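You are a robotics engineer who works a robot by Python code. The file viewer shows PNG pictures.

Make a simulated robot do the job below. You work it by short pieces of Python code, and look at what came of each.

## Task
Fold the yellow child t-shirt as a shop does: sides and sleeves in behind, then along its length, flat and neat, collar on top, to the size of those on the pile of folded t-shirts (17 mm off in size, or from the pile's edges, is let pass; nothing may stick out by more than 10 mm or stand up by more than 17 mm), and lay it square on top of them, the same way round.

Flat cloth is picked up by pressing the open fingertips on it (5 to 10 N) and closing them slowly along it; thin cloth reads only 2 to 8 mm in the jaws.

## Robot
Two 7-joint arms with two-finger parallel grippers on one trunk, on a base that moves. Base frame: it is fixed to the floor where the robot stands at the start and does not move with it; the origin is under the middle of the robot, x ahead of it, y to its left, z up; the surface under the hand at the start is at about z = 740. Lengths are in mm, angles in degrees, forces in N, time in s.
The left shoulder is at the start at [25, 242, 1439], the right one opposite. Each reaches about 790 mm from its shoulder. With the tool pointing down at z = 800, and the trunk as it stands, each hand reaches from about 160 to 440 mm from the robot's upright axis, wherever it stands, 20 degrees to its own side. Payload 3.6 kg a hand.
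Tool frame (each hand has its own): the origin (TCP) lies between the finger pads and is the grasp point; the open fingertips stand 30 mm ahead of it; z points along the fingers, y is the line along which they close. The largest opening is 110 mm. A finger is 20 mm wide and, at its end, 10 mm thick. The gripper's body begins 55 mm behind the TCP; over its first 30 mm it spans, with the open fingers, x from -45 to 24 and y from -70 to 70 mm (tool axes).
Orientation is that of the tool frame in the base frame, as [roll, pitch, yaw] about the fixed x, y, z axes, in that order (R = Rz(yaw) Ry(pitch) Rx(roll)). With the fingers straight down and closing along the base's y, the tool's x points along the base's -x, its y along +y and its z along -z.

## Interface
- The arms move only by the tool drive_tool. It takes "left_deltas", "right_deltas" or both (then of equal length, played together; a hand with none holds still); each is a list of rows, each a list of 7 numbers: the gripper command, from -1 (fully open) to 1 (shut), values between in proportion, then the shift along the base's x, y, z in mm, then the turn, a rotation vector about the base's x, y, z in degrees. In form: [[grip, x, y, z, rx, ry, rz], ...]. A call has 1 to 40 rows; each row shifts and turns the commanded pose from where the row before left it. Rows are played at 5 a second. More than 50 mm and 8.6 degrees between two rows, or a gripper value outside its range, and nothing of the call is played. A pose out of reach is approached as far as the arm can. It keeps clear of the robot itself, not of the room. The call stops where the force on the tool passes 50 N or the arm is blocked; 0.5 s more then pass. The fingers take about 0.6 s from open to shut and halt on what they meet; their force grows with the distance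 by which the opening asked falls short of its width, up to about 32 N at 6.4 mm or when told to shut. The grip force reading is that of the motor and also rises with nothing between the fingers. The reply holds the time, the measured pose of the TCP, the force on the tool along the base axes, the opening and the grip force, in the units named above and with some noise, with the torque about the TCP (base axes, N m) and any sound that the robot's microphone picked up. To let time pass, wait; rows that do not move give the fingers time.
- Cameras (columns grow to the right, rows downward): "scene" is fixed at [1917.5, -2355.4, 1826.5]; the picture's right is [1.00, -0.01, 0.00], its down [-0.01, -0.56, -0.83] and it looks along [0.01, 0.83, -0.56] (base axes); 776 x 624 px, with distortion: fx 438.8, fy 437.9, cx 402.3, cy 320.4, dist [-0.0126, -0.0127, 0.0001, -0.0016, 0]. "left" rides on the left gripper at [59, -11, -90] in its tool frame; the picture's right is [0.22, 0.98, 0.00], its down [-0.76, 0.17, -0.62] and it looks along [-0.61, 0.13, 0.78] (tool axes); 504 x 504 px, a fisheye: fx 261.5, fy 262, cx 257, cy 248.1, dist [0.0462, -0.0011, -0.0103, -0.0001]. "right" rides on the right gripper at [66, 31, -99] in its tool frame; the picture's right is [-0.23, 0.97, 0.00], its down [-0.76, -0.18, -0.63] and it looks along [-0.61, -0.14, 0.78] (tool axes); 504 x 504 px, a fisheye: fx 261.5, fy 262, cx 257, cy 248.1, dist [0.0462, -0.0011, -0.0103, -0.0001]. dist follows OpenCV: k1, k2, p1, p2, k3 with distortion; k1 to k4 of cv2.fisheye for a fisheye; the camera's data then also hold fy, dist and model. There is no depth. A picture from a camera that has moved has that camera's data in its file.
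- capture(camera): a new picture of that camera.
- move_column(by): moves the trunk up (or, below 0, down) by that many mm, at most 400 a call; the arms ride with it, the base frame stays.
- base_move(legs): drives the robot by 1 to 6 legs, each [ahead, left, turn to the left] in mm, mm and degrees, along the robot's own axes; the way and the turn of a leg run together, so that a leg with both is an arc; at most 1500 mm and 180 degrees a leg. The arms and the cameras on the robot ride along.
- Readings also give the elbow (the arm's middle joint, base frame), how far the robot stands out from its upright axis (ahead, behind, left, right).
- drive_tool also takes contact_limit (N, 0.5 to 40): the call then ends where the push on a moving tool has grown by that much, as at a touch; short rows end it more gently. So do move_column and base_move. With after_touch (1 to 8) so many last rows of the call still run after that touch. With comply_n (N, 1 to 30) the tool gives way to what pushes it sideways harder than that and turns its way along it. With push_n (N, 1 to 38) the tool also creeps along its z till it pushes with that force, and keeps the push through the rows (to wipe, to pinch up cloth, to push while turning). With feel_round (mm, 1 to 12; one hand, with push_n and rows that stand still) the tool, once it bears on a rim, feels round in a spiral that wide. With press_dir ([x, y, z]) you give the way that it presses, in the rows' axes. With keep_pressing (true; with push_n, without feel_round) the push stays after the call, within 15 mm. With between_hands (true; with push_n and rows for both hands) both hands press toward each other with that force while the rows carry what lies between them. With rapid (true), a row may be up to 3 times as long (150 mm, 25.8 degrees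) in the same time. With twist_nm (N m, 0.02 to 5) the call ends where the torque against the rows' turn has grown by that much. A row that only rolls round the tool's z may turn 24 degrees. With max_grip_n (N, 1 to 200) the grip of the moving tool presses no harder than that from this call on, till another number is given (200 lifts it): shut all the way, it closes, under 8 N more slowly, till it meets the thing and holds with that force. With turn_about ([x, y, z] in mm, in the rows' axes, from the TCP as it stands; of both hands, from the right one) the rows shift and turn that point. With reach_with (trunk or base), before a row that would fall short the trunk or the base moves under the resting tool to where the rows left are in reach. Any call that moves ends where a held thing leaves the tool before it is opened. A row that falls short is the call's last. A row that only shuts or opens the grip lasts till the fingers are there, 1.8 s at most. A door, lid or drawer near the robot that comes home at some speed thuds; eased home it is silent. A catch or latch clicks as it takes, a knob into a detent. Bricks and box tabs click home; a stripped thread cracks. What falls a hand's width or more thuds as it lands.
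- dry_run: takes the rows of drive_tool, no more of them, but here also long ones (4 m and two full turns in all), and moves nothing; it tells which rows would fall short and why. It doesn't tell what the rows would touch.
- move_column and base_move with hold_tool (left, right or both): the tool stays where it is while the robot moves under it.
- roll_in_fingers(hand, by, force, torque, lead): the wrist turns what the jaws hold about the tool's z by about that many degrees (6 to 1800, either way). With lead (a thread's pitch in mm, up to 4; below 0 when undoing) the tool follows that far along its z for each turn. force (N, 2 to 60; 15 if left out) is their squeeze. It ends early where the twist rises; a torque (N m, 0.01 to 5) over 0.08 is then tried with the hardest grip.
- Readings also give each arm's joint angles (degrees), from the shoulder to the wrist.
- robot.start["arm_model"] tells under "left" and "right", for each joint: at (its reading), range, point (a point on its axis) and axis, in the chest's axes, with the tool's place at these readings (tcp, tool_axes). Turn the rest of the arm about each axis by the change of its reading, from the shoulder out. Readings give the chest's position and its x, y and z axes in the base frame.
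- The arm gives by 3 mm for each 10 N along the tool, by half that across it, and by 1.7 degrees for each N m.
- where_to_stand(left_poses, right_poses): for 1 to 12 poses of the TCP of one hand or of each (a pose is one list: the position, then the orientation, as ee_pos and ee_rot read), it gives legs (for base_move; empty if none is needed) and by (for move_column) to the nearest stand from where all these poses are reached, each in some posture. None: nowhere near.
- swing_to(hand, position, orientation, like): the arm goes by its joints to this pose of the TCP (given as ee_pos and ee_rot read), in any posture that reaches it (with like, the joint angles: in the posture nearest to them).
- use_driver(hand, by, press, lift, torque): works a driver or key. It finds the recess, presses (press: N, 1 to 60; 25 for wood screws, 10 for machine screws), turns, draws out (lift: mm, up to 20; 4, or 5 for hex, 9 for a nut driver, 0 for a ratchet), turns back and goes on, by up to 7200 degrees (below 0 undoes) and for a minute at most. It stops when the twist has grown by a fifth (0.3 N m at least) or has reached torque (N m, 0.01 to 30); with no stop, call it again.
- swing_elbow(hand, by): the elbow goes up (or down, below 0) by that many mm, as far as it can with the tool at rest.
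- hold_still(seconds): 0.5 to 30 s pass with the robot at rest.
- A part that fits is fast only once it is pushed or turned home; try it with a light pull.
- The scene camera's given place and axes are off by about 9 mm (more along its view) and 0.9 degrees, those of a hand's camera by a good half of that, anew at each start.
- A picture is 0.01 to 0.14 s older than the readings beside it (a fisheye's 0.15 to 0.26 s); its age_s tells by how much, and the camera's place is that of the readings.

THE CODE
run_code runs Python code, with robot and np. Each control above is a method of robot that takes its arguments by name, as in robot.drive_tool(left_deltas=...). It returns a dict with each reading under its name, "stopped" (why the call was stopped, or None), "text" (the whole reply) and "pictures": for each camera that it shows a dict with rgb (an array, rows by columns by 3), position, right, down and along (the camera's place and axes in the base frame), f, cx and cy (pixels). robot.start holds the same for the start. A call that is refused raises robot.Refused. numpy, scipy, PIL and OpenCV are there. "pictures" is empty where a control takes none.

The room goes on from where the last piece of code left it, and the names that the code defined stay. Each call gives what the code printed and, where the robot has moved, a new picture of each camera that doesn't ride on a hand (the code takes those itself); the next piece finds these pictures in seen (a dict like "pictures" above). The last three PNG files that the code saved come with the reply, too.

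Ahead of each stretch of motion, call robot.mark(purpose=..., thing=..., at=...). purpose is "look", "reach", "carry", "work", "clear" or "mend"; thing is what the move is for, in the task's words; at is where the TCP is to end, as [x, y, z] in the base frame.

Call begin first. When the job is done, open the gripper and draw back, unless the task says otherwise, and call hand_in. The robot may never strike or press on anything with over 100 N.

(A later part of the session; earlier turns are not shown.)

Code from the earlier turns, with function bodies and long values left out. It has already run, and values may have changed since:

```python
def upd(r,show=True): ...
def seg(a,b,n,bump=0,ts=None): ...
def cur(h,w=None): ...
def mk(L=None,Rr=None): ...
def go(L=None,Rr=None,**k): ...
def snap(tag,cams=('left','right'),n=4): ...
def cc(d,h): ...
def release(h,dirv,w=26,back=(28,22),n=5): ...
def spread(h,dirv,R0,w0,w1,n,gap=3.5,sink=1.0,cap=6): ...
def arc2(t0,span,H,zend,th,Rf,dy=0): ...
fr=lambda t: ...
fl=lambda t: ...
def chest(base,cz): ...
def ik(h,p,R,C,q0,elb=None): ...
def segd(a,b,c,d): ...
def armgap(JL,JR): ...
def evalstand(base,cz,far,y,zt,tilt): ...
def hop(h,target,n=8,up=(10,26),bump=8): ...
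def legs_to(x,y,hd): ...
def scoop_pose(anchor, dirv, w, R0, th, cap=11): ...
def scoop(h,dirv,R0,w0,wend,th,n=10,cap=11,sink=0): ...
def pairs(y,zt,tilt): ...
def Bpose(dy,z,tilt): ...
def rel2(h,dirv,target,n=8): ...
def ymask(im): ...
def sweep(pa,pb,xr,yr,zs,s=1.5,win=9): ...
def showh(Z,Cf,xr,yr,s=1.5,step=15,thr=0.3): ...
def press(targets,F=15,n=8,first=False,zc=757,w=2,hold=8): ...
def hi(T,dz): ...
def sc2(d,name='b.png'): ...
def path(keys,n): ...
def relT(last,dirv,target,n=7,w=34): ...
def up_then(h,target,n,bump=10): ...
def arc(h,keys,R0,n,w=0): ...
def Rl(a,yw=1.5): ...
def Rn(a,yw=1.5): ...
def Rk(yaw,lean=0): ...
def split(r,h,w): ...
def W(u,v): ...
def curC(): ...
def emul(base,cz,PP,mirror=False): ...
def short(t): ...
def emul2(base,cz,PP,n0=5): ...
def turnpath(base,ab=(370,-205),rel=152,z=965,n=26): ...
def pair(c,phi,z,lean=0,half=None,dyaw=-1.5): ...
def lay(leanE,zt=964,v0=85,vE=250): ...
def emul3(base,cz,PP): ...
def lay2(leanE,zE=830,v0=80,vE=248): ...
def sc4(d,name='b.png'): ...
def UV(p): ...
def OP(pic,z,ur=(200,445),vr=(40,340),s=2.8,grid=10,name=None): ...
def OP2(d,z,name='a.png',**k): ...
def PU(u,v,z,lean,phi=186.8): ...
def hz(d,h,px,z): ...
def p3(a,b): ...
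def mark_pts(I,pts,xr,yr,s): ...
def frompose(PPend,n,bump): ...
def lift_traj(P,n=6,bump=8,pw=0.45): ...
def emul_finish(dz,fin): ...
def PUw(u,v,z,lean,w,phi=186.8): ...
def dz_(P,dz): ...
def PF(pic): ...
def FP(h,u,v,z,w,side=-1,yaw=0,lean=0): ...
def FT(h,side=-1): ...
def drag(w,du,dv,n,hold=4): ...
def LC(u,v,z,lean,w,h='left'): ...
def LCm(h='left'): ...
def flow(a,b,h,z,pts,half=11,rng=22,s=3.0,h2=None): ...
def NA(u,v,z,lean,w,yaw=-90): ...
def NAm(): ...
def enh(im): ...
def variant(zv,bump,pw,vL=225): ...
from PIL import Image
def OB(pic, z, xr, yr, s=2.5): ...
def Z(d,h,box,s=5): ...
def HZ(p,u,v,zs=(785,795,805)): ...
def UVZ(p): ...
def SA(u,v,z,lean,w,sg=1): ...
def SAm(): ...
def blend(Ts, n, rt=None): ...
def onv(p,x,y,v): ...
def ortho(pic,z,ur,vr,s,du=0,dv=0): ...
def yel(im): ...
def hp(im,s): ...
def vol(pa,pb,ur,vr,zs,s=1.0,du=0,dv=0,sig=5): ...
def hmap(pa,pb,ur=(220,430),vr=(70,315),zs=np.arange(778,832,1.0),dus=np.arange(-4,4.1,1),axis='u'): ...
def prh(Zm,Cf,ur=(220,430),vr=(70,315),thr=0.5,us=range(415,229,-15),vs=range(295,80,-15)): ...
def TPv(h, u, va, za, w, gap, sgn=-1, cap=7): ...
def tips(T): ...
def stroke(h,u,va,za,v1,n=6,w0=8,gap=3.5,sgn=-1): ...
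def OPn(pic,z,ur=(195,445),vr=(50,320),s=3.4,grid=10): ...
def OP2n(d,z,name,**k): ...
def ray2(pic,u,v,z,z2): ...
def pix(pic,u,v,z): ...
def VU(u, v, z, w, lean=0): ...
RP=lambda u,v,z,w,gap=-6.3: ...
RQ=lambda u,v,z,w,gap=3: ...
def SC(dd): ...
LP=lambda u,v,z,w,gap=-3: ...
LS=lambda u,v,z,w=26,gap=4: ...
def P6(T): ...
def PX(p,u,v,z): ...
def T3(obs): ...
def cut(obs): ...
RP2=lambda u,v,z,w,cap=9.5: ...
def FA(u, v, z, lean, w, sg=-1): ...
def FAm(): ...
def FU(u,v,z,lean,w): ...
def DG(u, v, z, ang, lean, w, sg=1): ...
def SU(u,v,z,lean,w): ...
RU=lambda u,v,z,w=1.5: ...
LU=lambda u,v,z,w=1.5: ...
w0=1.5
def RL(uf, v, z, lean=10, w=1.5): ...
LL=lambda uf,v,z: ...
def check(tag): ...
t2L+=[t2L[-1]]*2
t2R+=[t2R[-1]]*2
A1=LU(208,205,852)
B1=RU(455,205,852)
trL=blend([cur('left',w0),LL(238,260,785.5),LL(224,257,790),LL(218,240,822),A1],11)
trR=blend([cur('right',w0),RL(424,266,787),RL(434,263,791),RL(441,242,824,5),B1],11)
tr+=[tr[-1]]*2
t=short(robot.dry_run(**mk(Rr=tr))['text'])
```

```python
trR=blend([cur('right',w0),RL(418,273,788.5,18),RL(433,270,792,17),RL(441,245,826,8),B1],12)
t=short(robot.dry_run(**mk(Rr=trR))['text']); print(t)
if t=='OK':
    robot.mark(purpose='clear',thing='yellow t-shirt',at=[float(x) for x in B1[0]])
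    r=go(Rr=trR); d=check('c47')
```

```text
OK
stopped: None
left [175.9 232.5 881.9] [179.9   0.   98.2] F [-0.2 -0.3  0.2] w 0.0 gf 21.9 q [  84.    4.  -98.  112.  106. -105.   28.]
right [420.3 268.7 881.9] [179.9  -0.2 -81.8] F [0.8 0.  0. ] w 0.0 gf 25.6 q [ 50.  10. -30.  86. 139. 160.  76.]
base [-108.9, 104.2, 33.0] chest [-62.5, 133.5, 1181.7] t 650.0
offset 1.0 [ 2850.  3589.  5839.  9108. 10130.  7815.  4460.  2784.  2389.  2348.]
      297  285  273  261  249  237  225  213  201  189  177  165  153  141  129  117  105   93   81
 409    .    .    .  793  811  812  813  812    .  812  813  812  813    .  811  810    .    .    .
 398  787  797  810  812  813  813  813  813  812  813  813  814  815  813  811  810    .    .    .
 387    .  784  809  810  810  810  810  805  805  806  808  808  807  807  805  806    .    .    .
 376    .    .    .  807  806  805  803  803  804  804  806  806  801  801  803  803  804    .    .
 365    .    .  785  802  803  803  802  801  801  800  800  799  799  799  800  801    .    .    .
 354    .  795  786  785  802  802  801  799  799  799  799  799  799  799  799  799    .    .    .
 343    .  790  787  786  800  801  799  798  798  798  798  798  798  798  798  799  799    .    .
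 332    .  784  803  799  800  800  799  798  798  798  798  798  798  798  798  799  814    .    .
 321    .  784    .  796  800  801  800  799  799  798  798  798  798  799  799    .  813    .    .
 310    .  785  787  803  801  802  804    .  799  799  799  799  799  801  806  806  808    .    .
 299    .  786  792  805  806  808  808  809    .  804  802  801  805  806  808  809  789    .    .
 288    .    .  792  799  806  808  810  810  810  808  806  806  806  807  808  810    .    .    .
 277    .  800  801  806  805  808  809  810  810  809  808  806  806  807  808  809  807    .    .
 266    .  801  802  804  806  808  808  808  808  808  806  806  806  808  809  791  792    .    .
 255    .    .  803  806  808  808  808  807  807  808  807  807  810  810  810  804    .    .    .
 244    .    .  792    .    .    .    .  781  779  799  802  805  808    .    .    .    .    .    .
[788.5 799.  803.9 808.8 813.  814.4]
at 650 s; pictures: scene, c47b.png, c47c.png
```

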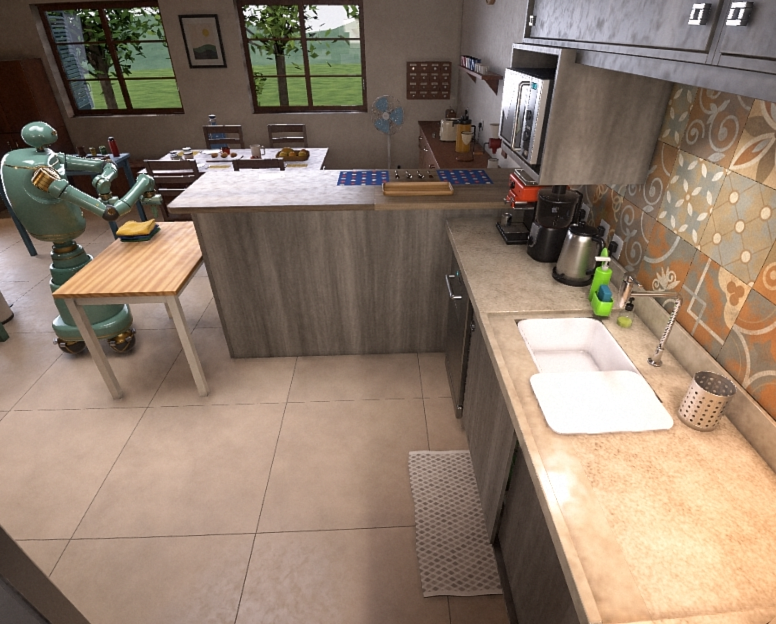

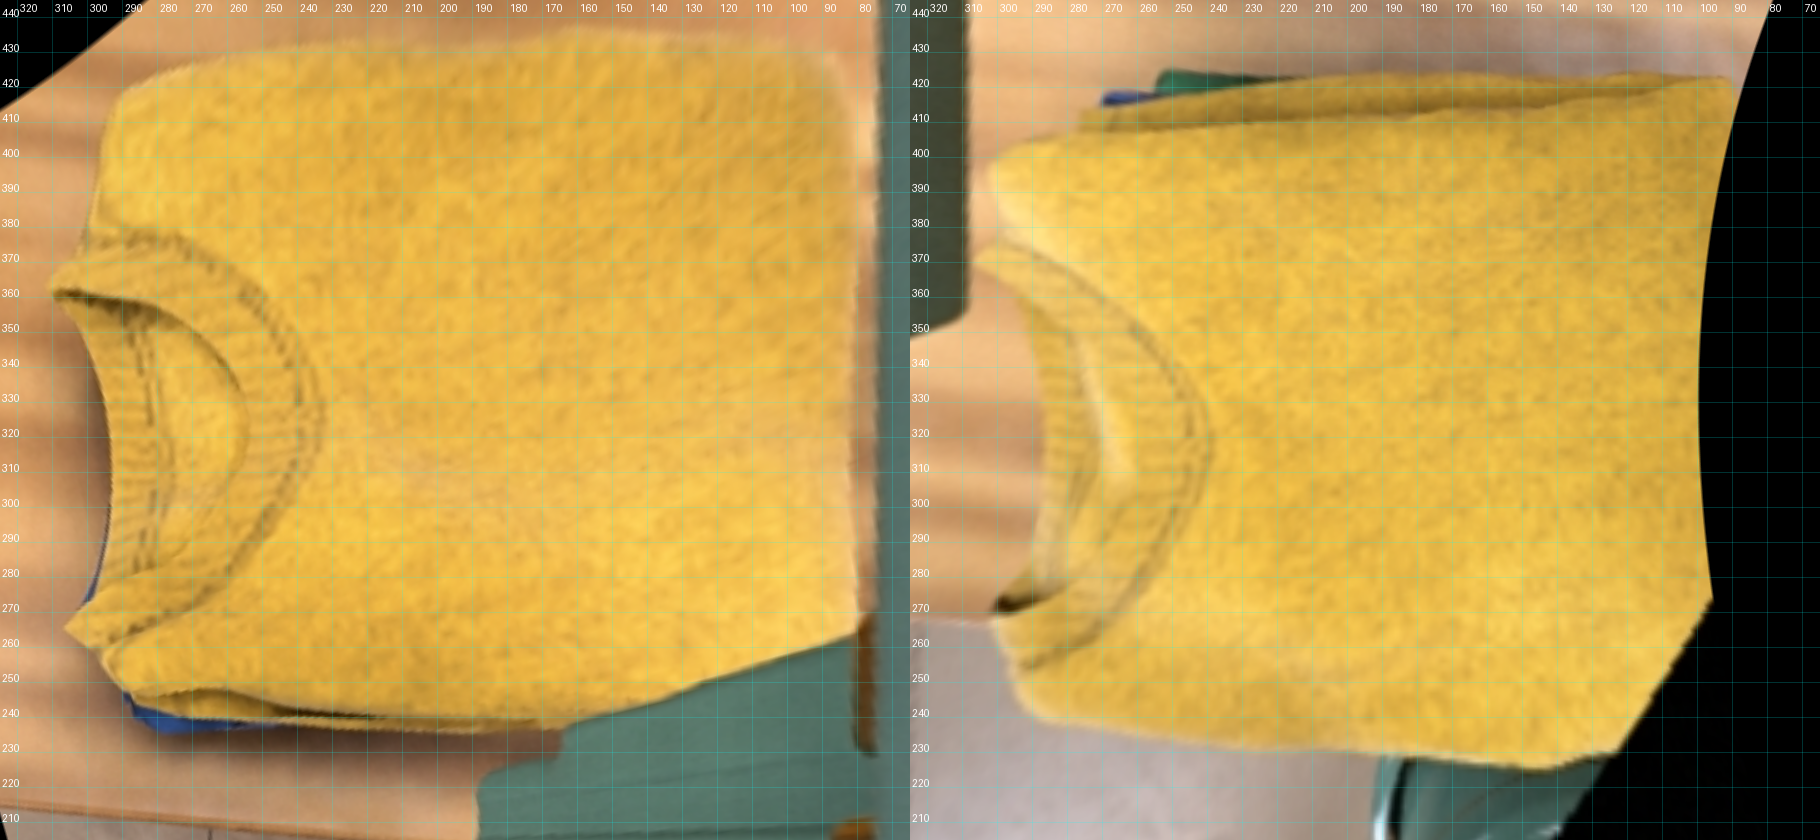

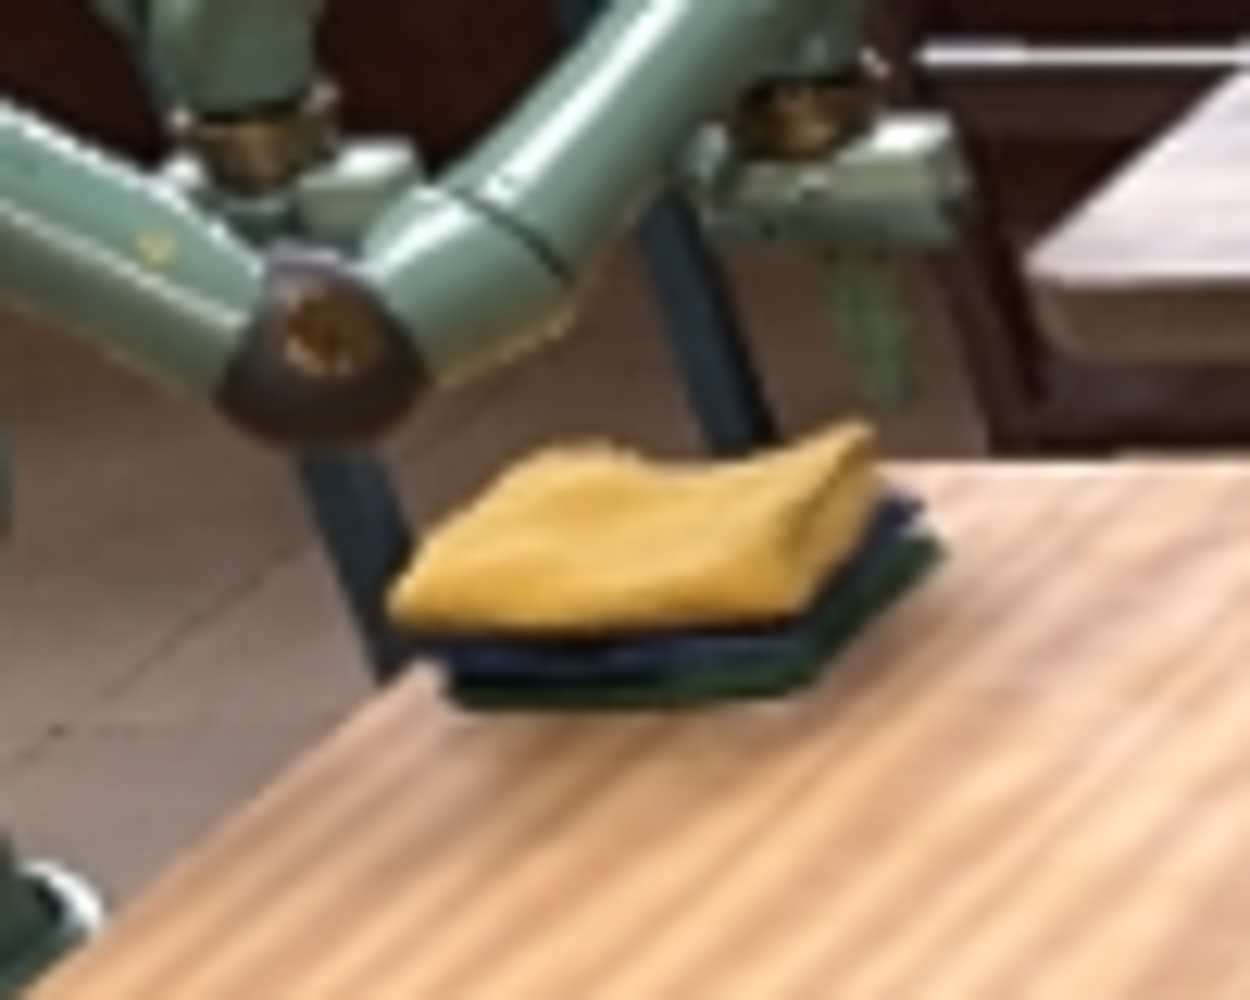

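```python
tr=blend([cur('right',w0),RL(440,202,822,7),RL(436,200,795,13),RL(431,200,787.5,14)],8)+seg(RL(431,200,787.5,14),RL(408.5,200,787.5,14),7)
tr+=[tr[-1]]*3
tr2=blend([tr[-1],RL(422,200,787.8,14),RL(436,200,792,13),RL(442,202,826,6),B1],11)
t=short(robot.dry_run(**mk(Rr=tr+tr2))['text']); print(t)
if t=='OK':
    robot.mark(purpose='work',thing='yellow t-shirt: pat the far side in',at=[float(x) for x in tr[-1][0]])
    r=go(Rr=tr); print(tips(cur('right')))
    robot.mark(purpose='clear',thing='yellow t-shirt',at=[float(x) for x in B1[0]])
    r=go(Rr=tr2); d=check('c48')
```

```text
OK
stopped: None
left [175.9 232.4 882. ] [179.9   0.   98.2] F [ 0.2 -0.1  0.3] w 0.0 gf 22.5 q [  84.    4.  -98.  112.  106. -105.   28.]
right [392.7 259.5 814.6] [166.1   0.2 -81.8] F [ 0.7 -0.2 -0.2] w 0.0 gf 24.9 q [ 45.   5. -23.  75. 141. 157.  73.]
base [-108.9, 104.2, 33.0] chest [-62.5, 133.4, 1181.7] t 653.6
[[423.7, 200.2, 784.3], [414.0, 200.2, 786.7]]
stopped: None
left [176.  232.5 881.9] [179.9   0.   98.2] F [0.2 0.  0.3] w 0.0 gf 22.3 q [  84.    4.  -98.  112.  106. -105.   28.]
right [421.  268.9 881.8] [179.6  -0.2 -81.9] F [ 0.8  0.  -0.2] w 0.0 gf 24.6 q [ 50.  10. -30.  85. 138. 161.  76.]
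base [-108.9, 104.2, 33.0] chest [-62.5, 133.4, 1181.9] t 656.3
offset 2.0 [ 2549.  2738.  3452.  6590. 10146. 10216.  6726.  3369.  2560.  2390.]
      297  285  273  261  249  237  225  213  201  189  177  165  153  141  129  117  105   93   81
 409    .    .    .  792    .  814  815  797  815  814  815  813  814    .  812  810    .    .    .
 398  785  796  810  811  813  814  815  815  815  815  815  815  815  815  811  808    .    .    .
 387    .  783  807  810  810  809  813    .  814  810  810  810  808  808  806  806    .  789    .
 376    .  782    .  807  806  804  803  803  805  805  806  806  802  801  803  803  804    .    .
 365    .    .  800  802  803  803  802  801  801  801  800  800  800  800  801  801    .    .    .
 354    .  795  786  785  802  803  801  799  800  799  799  799  799  799  799  800    .    .    .
 343    .    .  785  786  801  801  799  799  799  799  799  799  798  799  799  799    .    .    .
 332    .  784  803  799  800  801  799  799  799  799  799  799  798  798  799  799  814    .    .
 321    .  785    .  796  801  801  801  799  799  799  799  798  799  800  800    .  811    .    .
 310    .  785  788  798  802  801  804  801  800  799  799  800  800  801  806  807  808    .    .
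 299    .  786  794  806  806  808  809  809  806  804  803  802  806  806  808  810  808    .    .
 288    .    .  797  800  807  809  810  811  811    .  808  806  807  808  810  810    .    .    .
 277    .  800  801  805  806  808  810  811  811  810  808  807  807  808  809  810    .    .    .
 266    .  802  803  805  807  808  809  809  809  809  808  807  807  809  810  810  792    .    .
 255    .    .  805  806  809  809  809  808  808  808  808  808  811  812  812  793    .    .    .
 244    .    .  785    .    .    .    .  782  780  787  803  807  810    .    .    .    .    .    .
[792.  799.7 804.6 809.5 815.1 815.8]
at 656 s; pictures: scene, c48b.png, c48c.png
```

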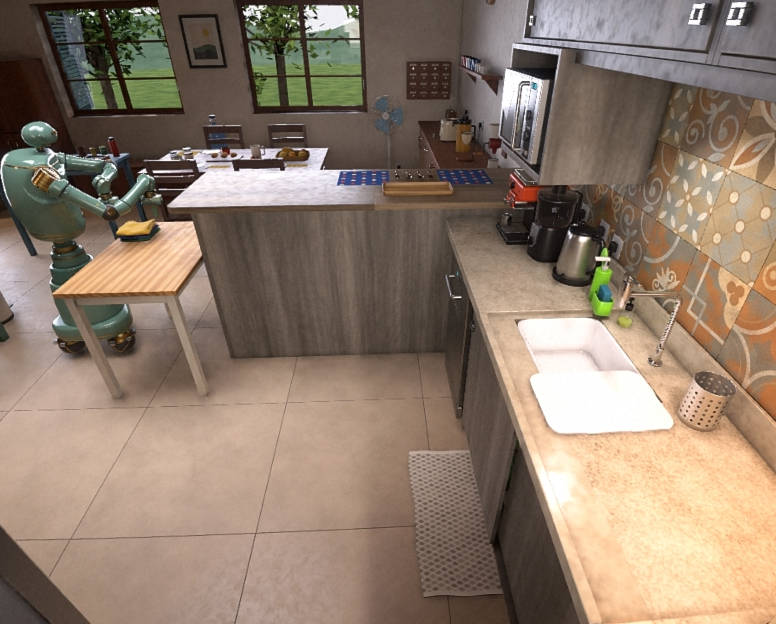

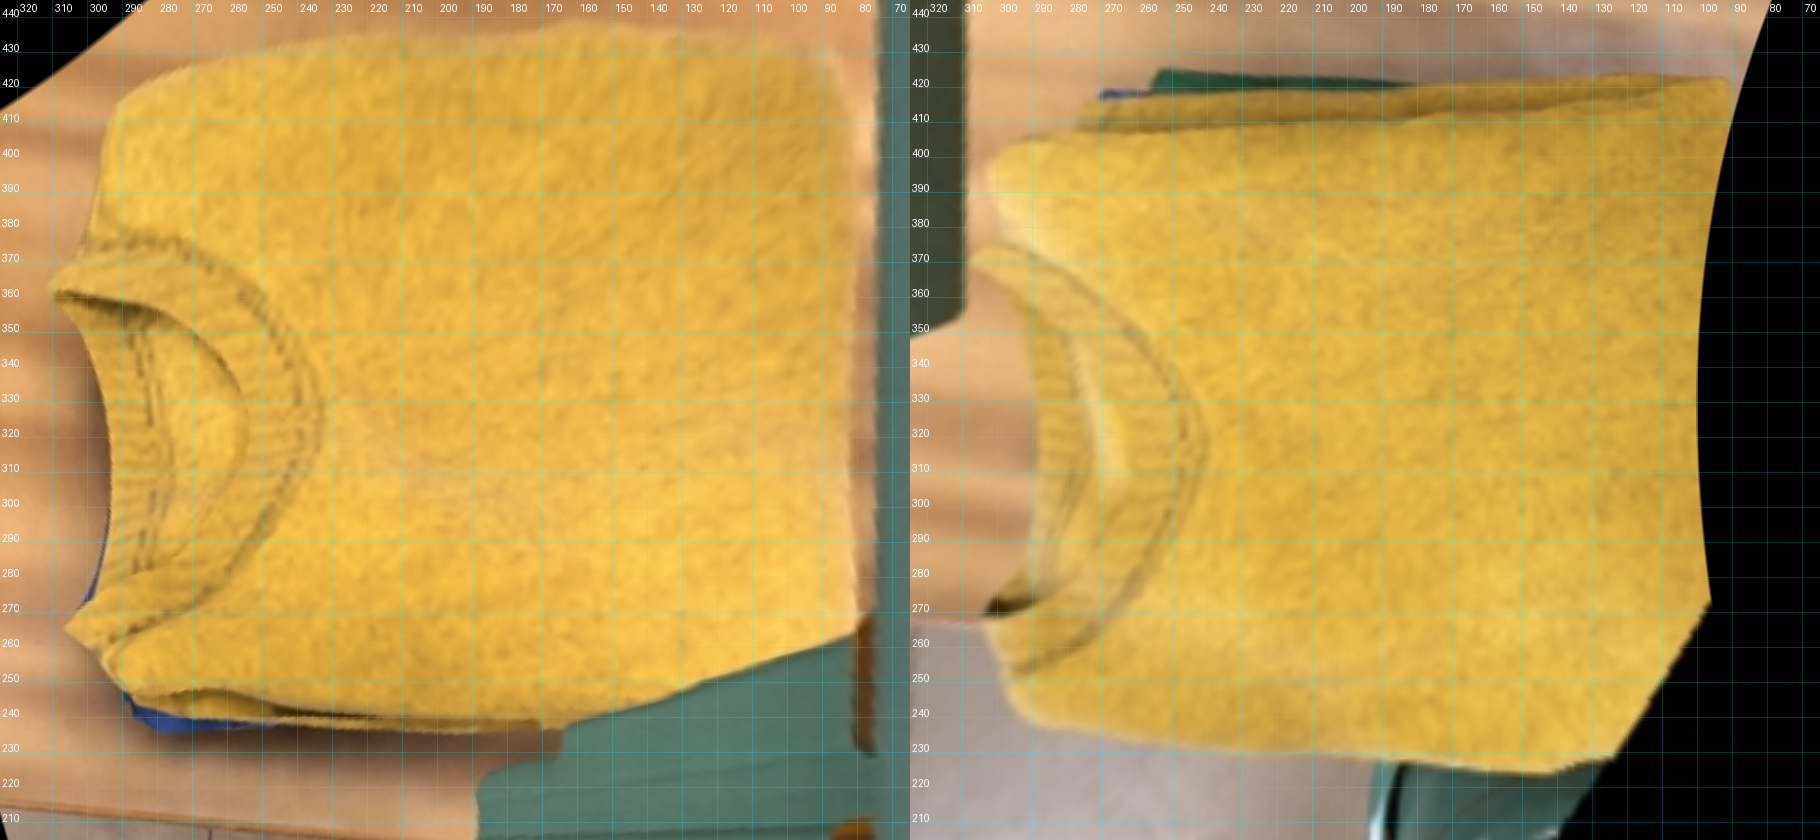

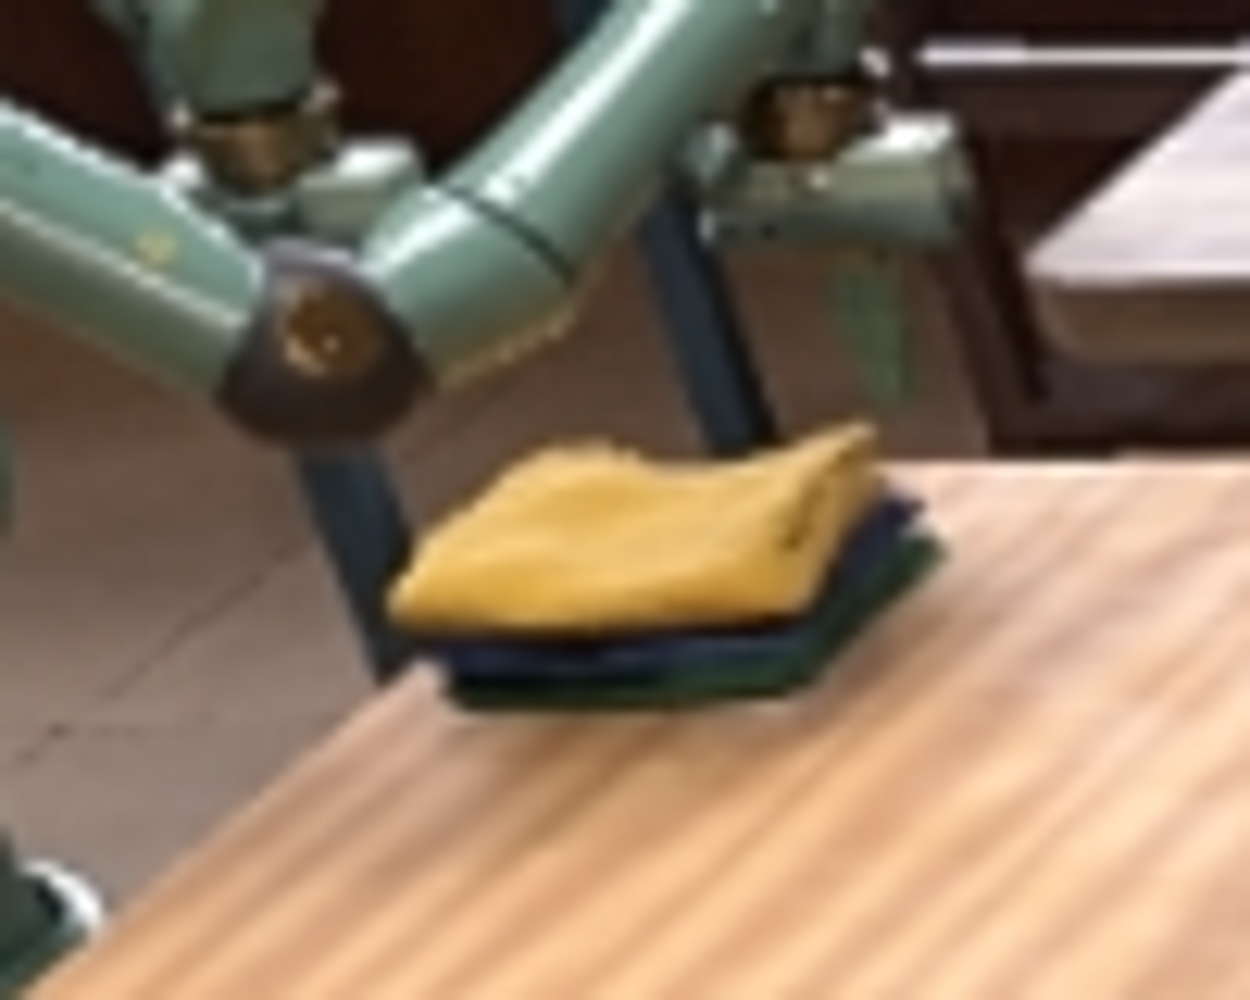

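```python
TL=LU(165,300,945,108); TR=FA(450,50,935,-22,108,-1)
n=14
trL=seg(cur('left',w0),TL,n); trR=blend([cur('right',w0),FA(468,140,900,-10,60,-1),TR],n)
t=short(robot.dry_run(**mk(L=trL,Rr=trR))['text']); print(t); print([np.round(tips(x)).tolist() for x in trL[:6]]); print([np.round(tips(x)).tolist() for x in trR[:6]])
if t=='OK':
    robot.mark(purpose='clear',thing='yellow t-shirt',at=[float(x) for x in TR[0]])
    r=go(L=trL,Rr=trR)
    r=upd(robot.hold_still(seconds=1.0))
    d=snap('c49',('left','right','scene'))
    Image.fromarray(np.hstack([np.asarray(d[h]['rgb']).astype(np.uint8) for h in ('left','right')])).resize((1814,907),Image.BICUBIC).save('c49a.png')
    OP2n(d,795,'c49b.png',ur=(205,445),vr=(65,325),s=3.5); sc4(d,'c49c.png')
```

```text
OK
[[[198.0, 209.0, 856.0], [214.0, 209.0, 856.0]], [[192.0, 214.0, 861.0], [215.0, 214.0, 861.0]], [[186.0, 220.0, 867.0], [215.0, 220.0, 867.0]], [[179.0, 228.0, 874.0], [216.0, 228.0, 874.0]], [[171.0, 236.0, 882.0], [217.0, 236.0, 882.0]], [[162.0, 244.0, 890.0], [218.0, 244.0, 890.0]]]
[[[463.0, 200.0, 857.0], [445.0, 200.0, 857.0]], [[465.0, 192.0, 864.0], [440.0, 192.0, 863.0]], [[468.0, 182.0, 872.0], [433.0, 182.0, 870.0]], [[470.0, 171.0, 881.0], [425.0, 171.0, 877.0]], [[472.0, 159.0, 890.0], [416.0, 159.0, 883.0]], [[473.0, 145.0, 898.0], [407.0, 145.0, 888.0]]]
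stopped: None
left [120.5 320.9 975.5] [-179.7   -0.1   98.6] F [ 0.1 -0.2  0.2] w 107.8 gf 0.0 q [  98.   24.  -92.  132.  122. -107.   28.]
right [376.9 104.9 942.6] [-157.8    0.   -81.4] F [0.6 0.3 0. ] w 108.1 gf 0.1 q [ 36.  44. -31. 137. 144. 163.  91.]
base [-108.9, 104.2, 33.0] chest [-62.6, 133.4, 1181.2] t 659.4
stopped: None
left [120.7 320.7 975.3] [-179.6   -0.1   98.5] F [ 0.2 -0.1  0.1] w 107.8 gf 0.0 q [  98.   24.  -92.  132.  123. -107.   28.]
right [377.2 105.1 942.4] [-157.8   -0.1  -81.5] F [0.6 0.2 0. ] w 108.1 gf 0.1 q [ 36.  44. -31. 137. 144. 164.  91.]
base [-108.9, 104.2, 33.0] chest [-62.4, 133.4, 1181.2] t 660.4
at 660 s; pictures: scene, c49a.png, c49b.png, c49c.png
```

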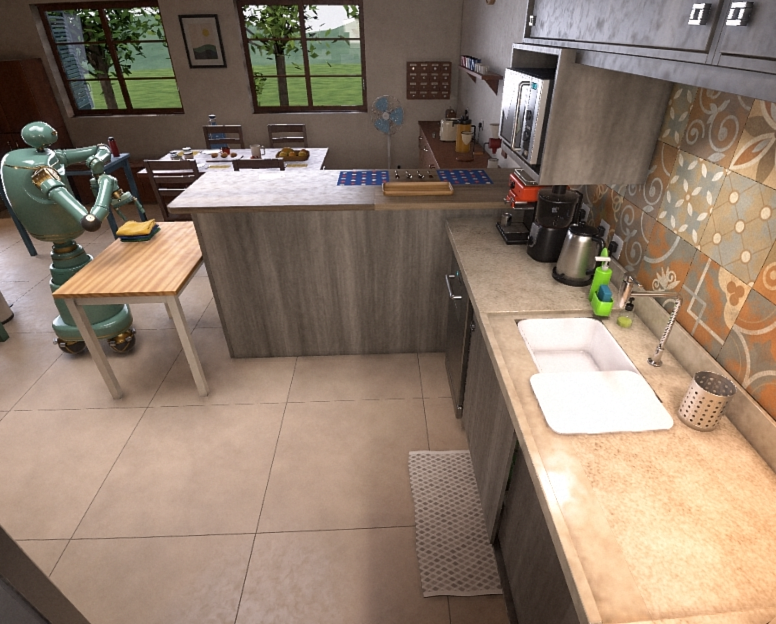

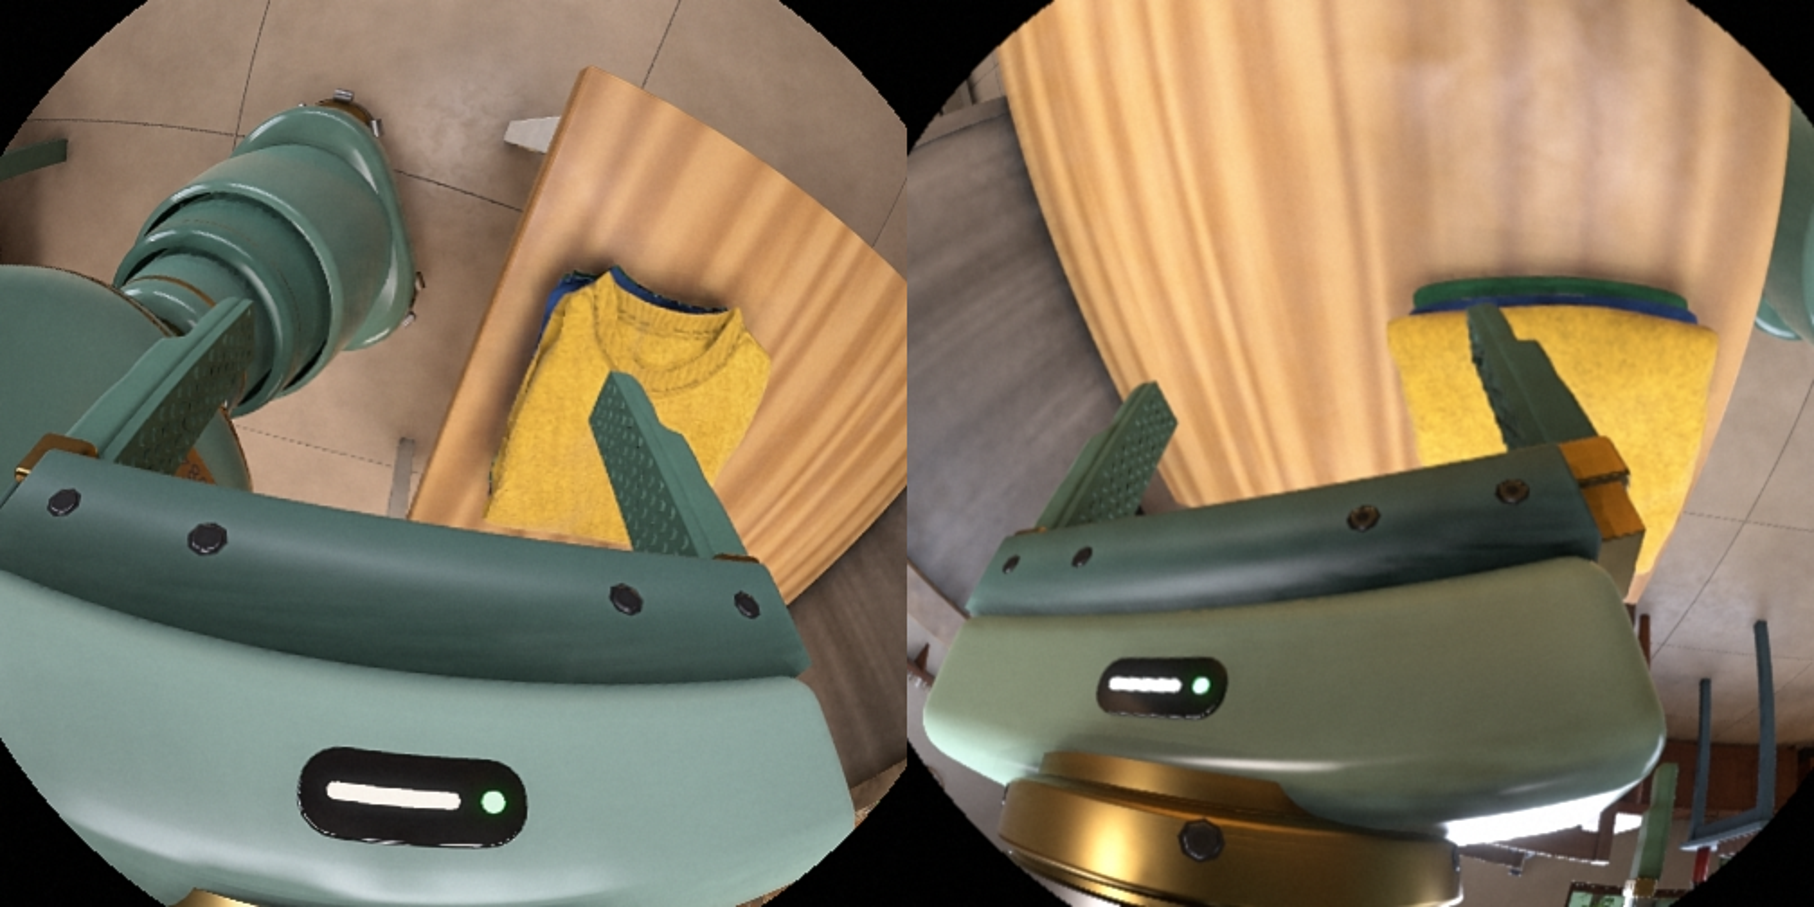

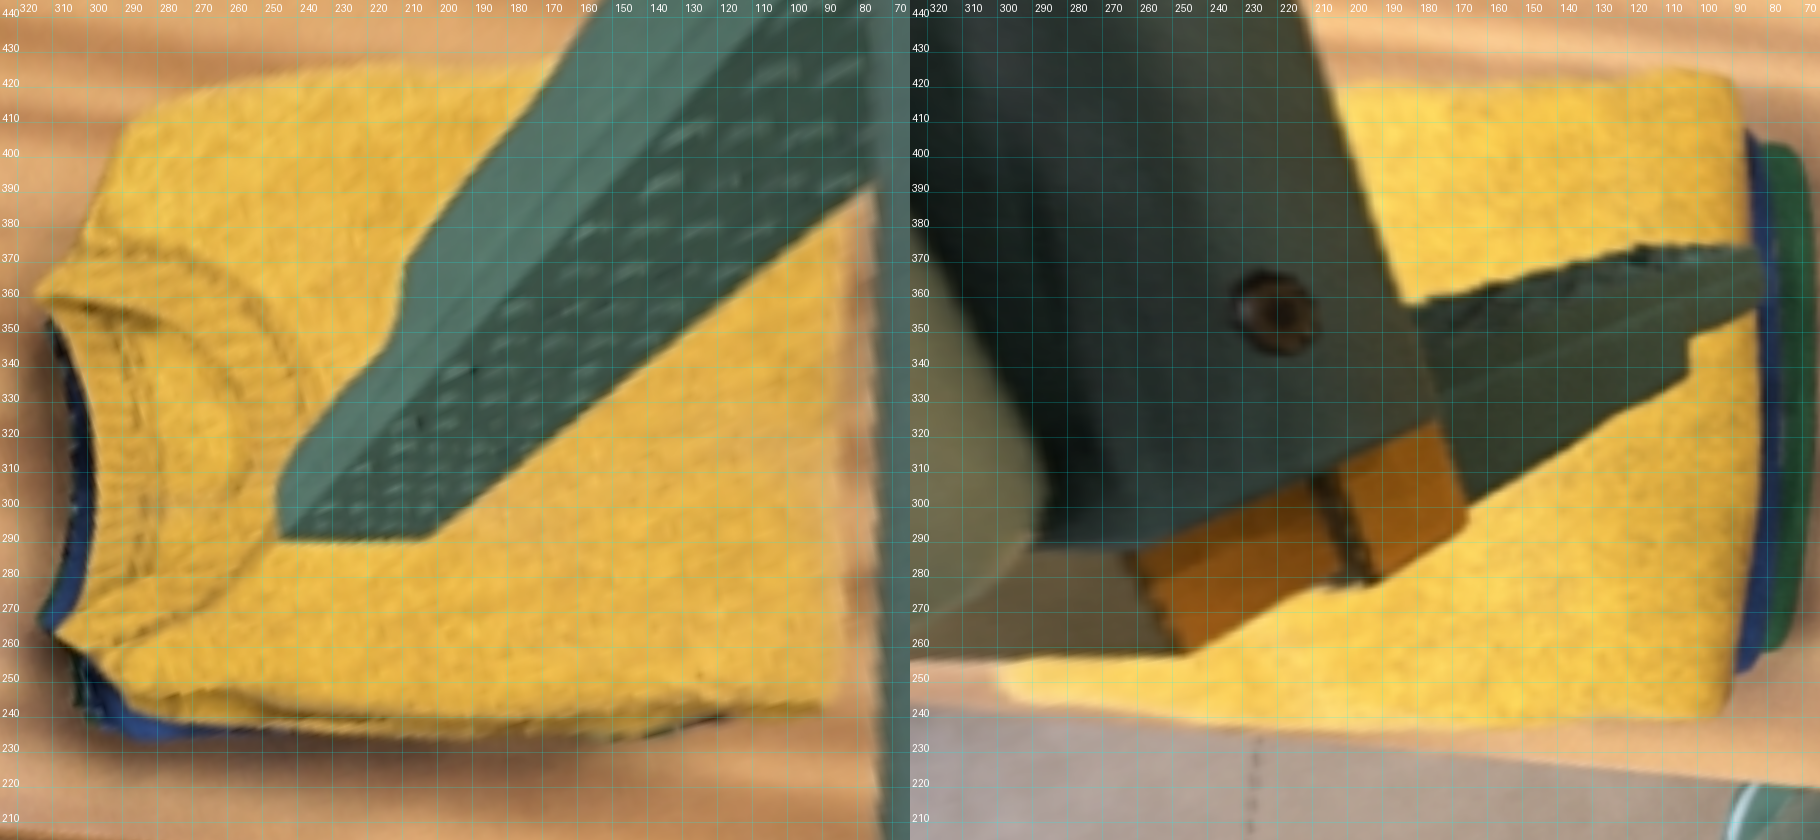

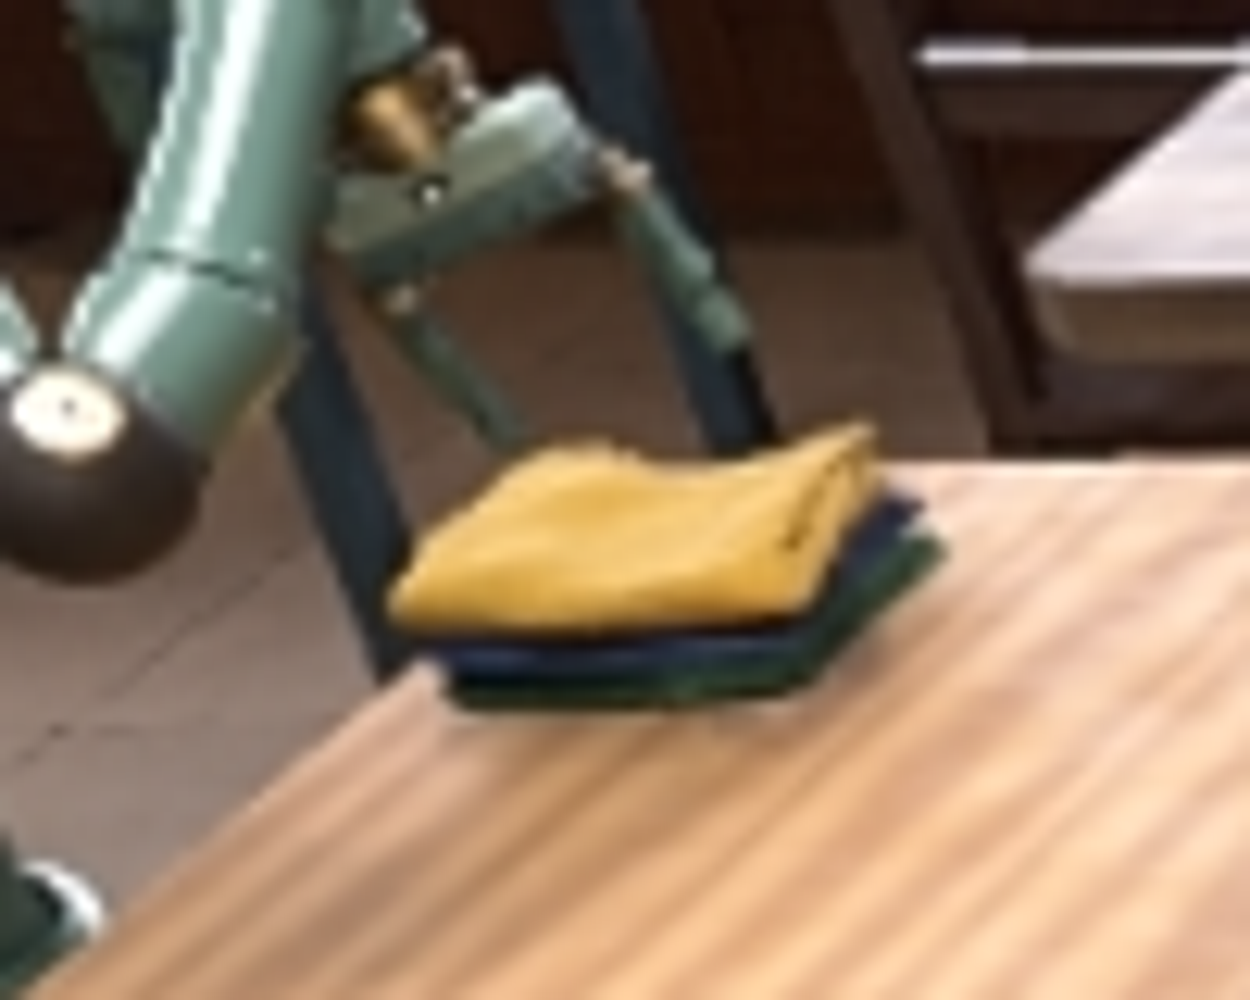

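```python
from PIL import Image
for c in ["scene","left","right"]:
    r = robot.capture(camera=c)
    p = r["pictures"][c]
    im = Image.fromarray(p["rgb"])
    im = im.resize((im.width*2, im.height*2), Image.LANCZOS)
    im.save(f"final_{c}.png")
print(r["text"][:1500])
```

```text
taken
at 660 s; pictures: final_scene.png, final_left.png, final_right.png
```

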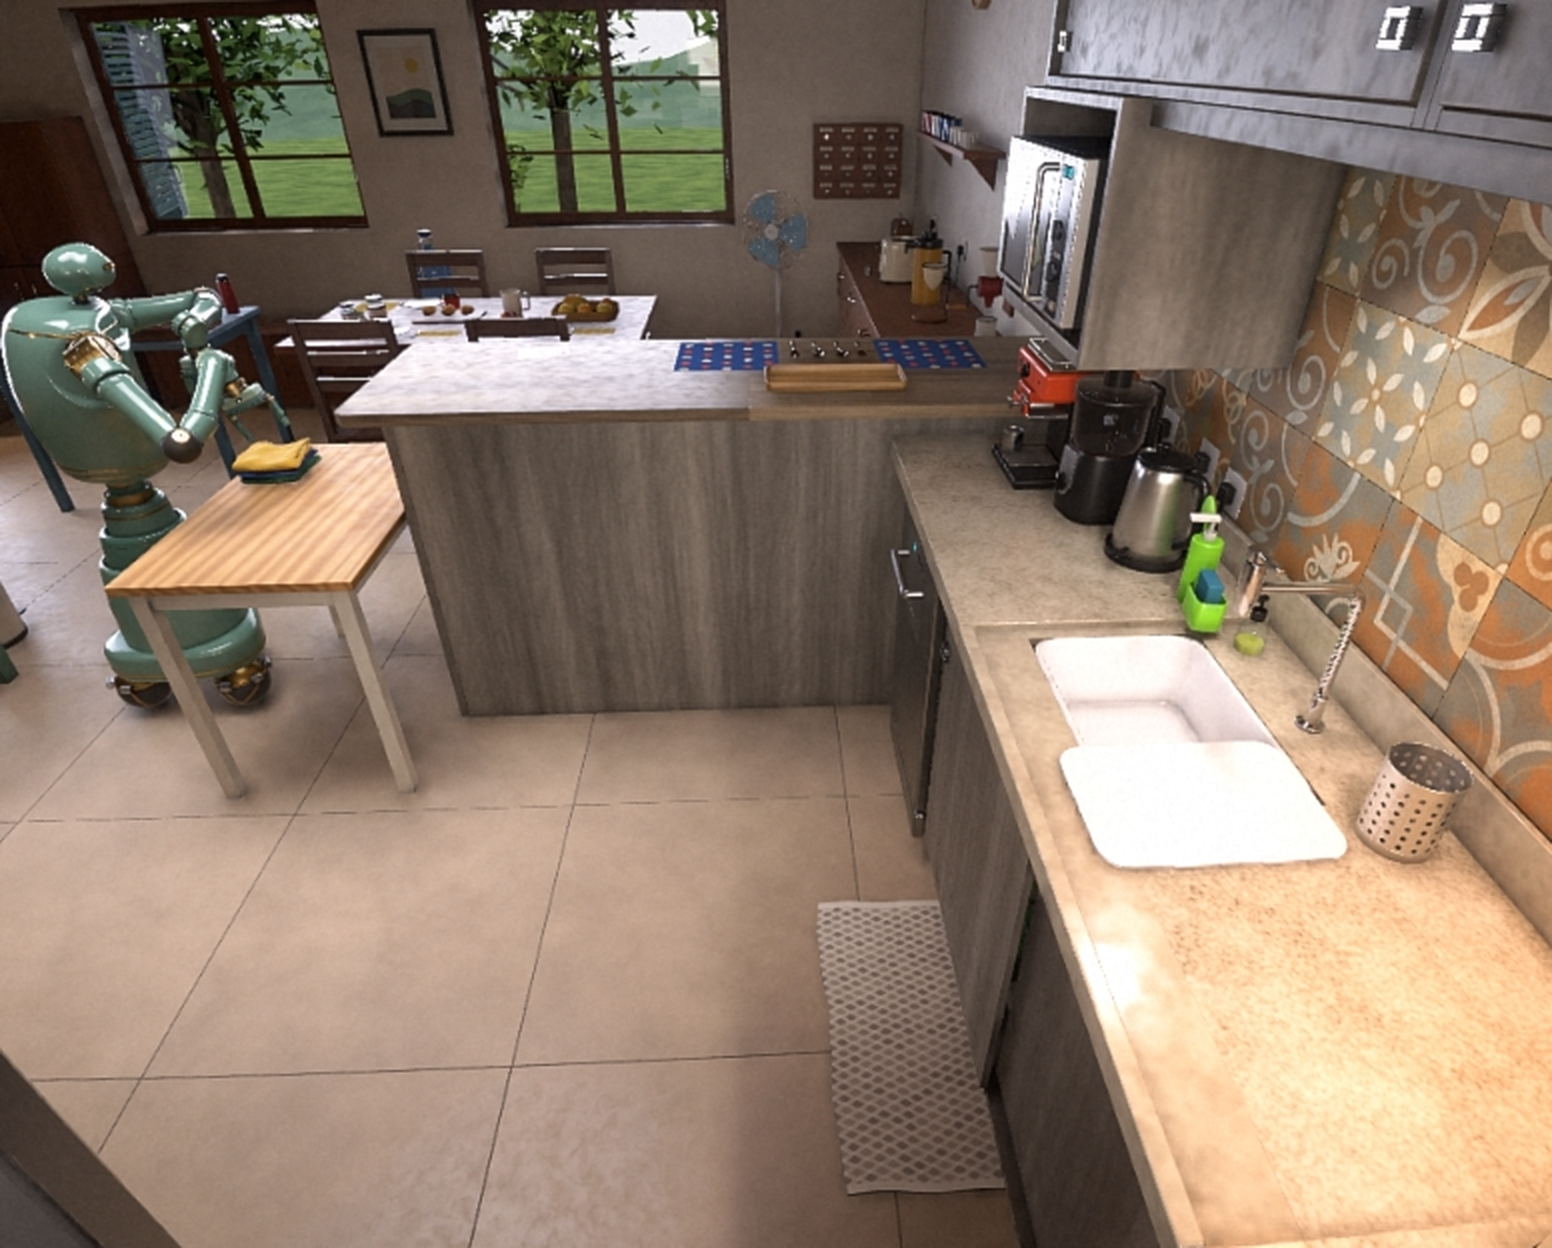

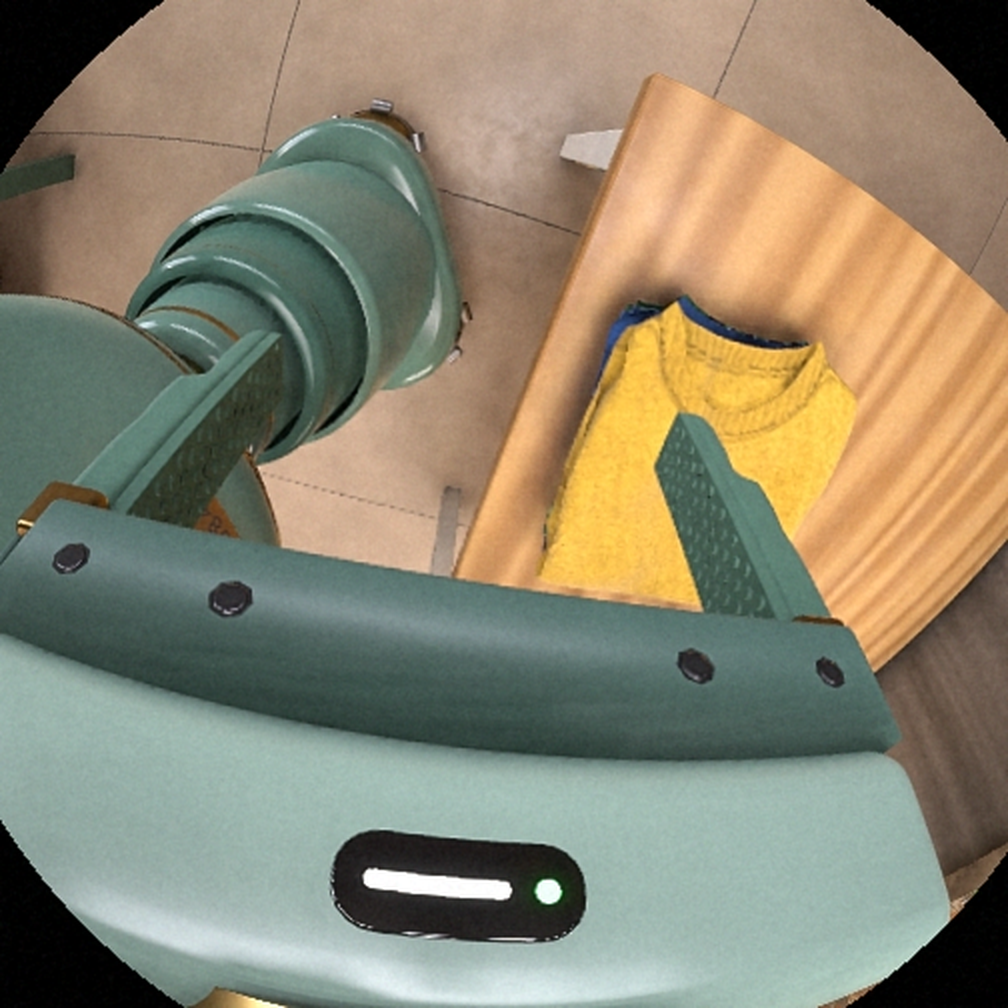

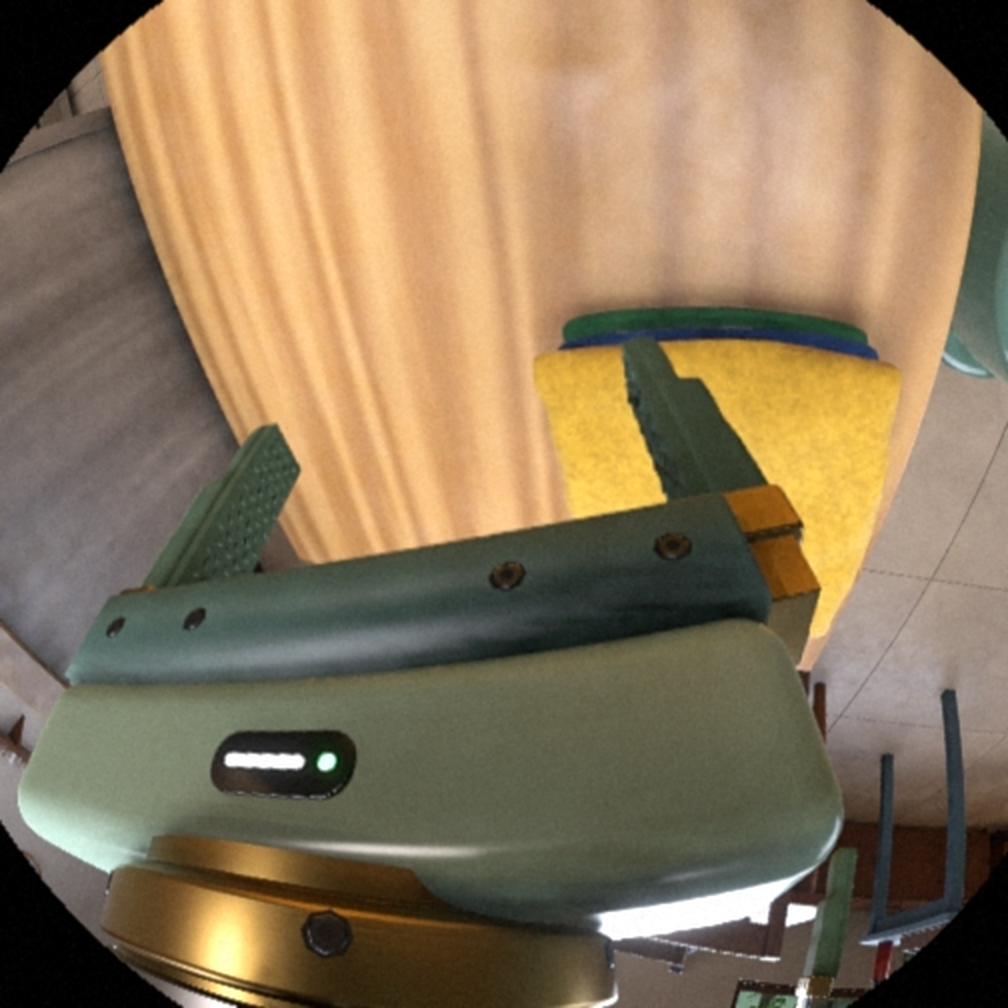

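Request:
hand_in()

```text
Handed in.
```

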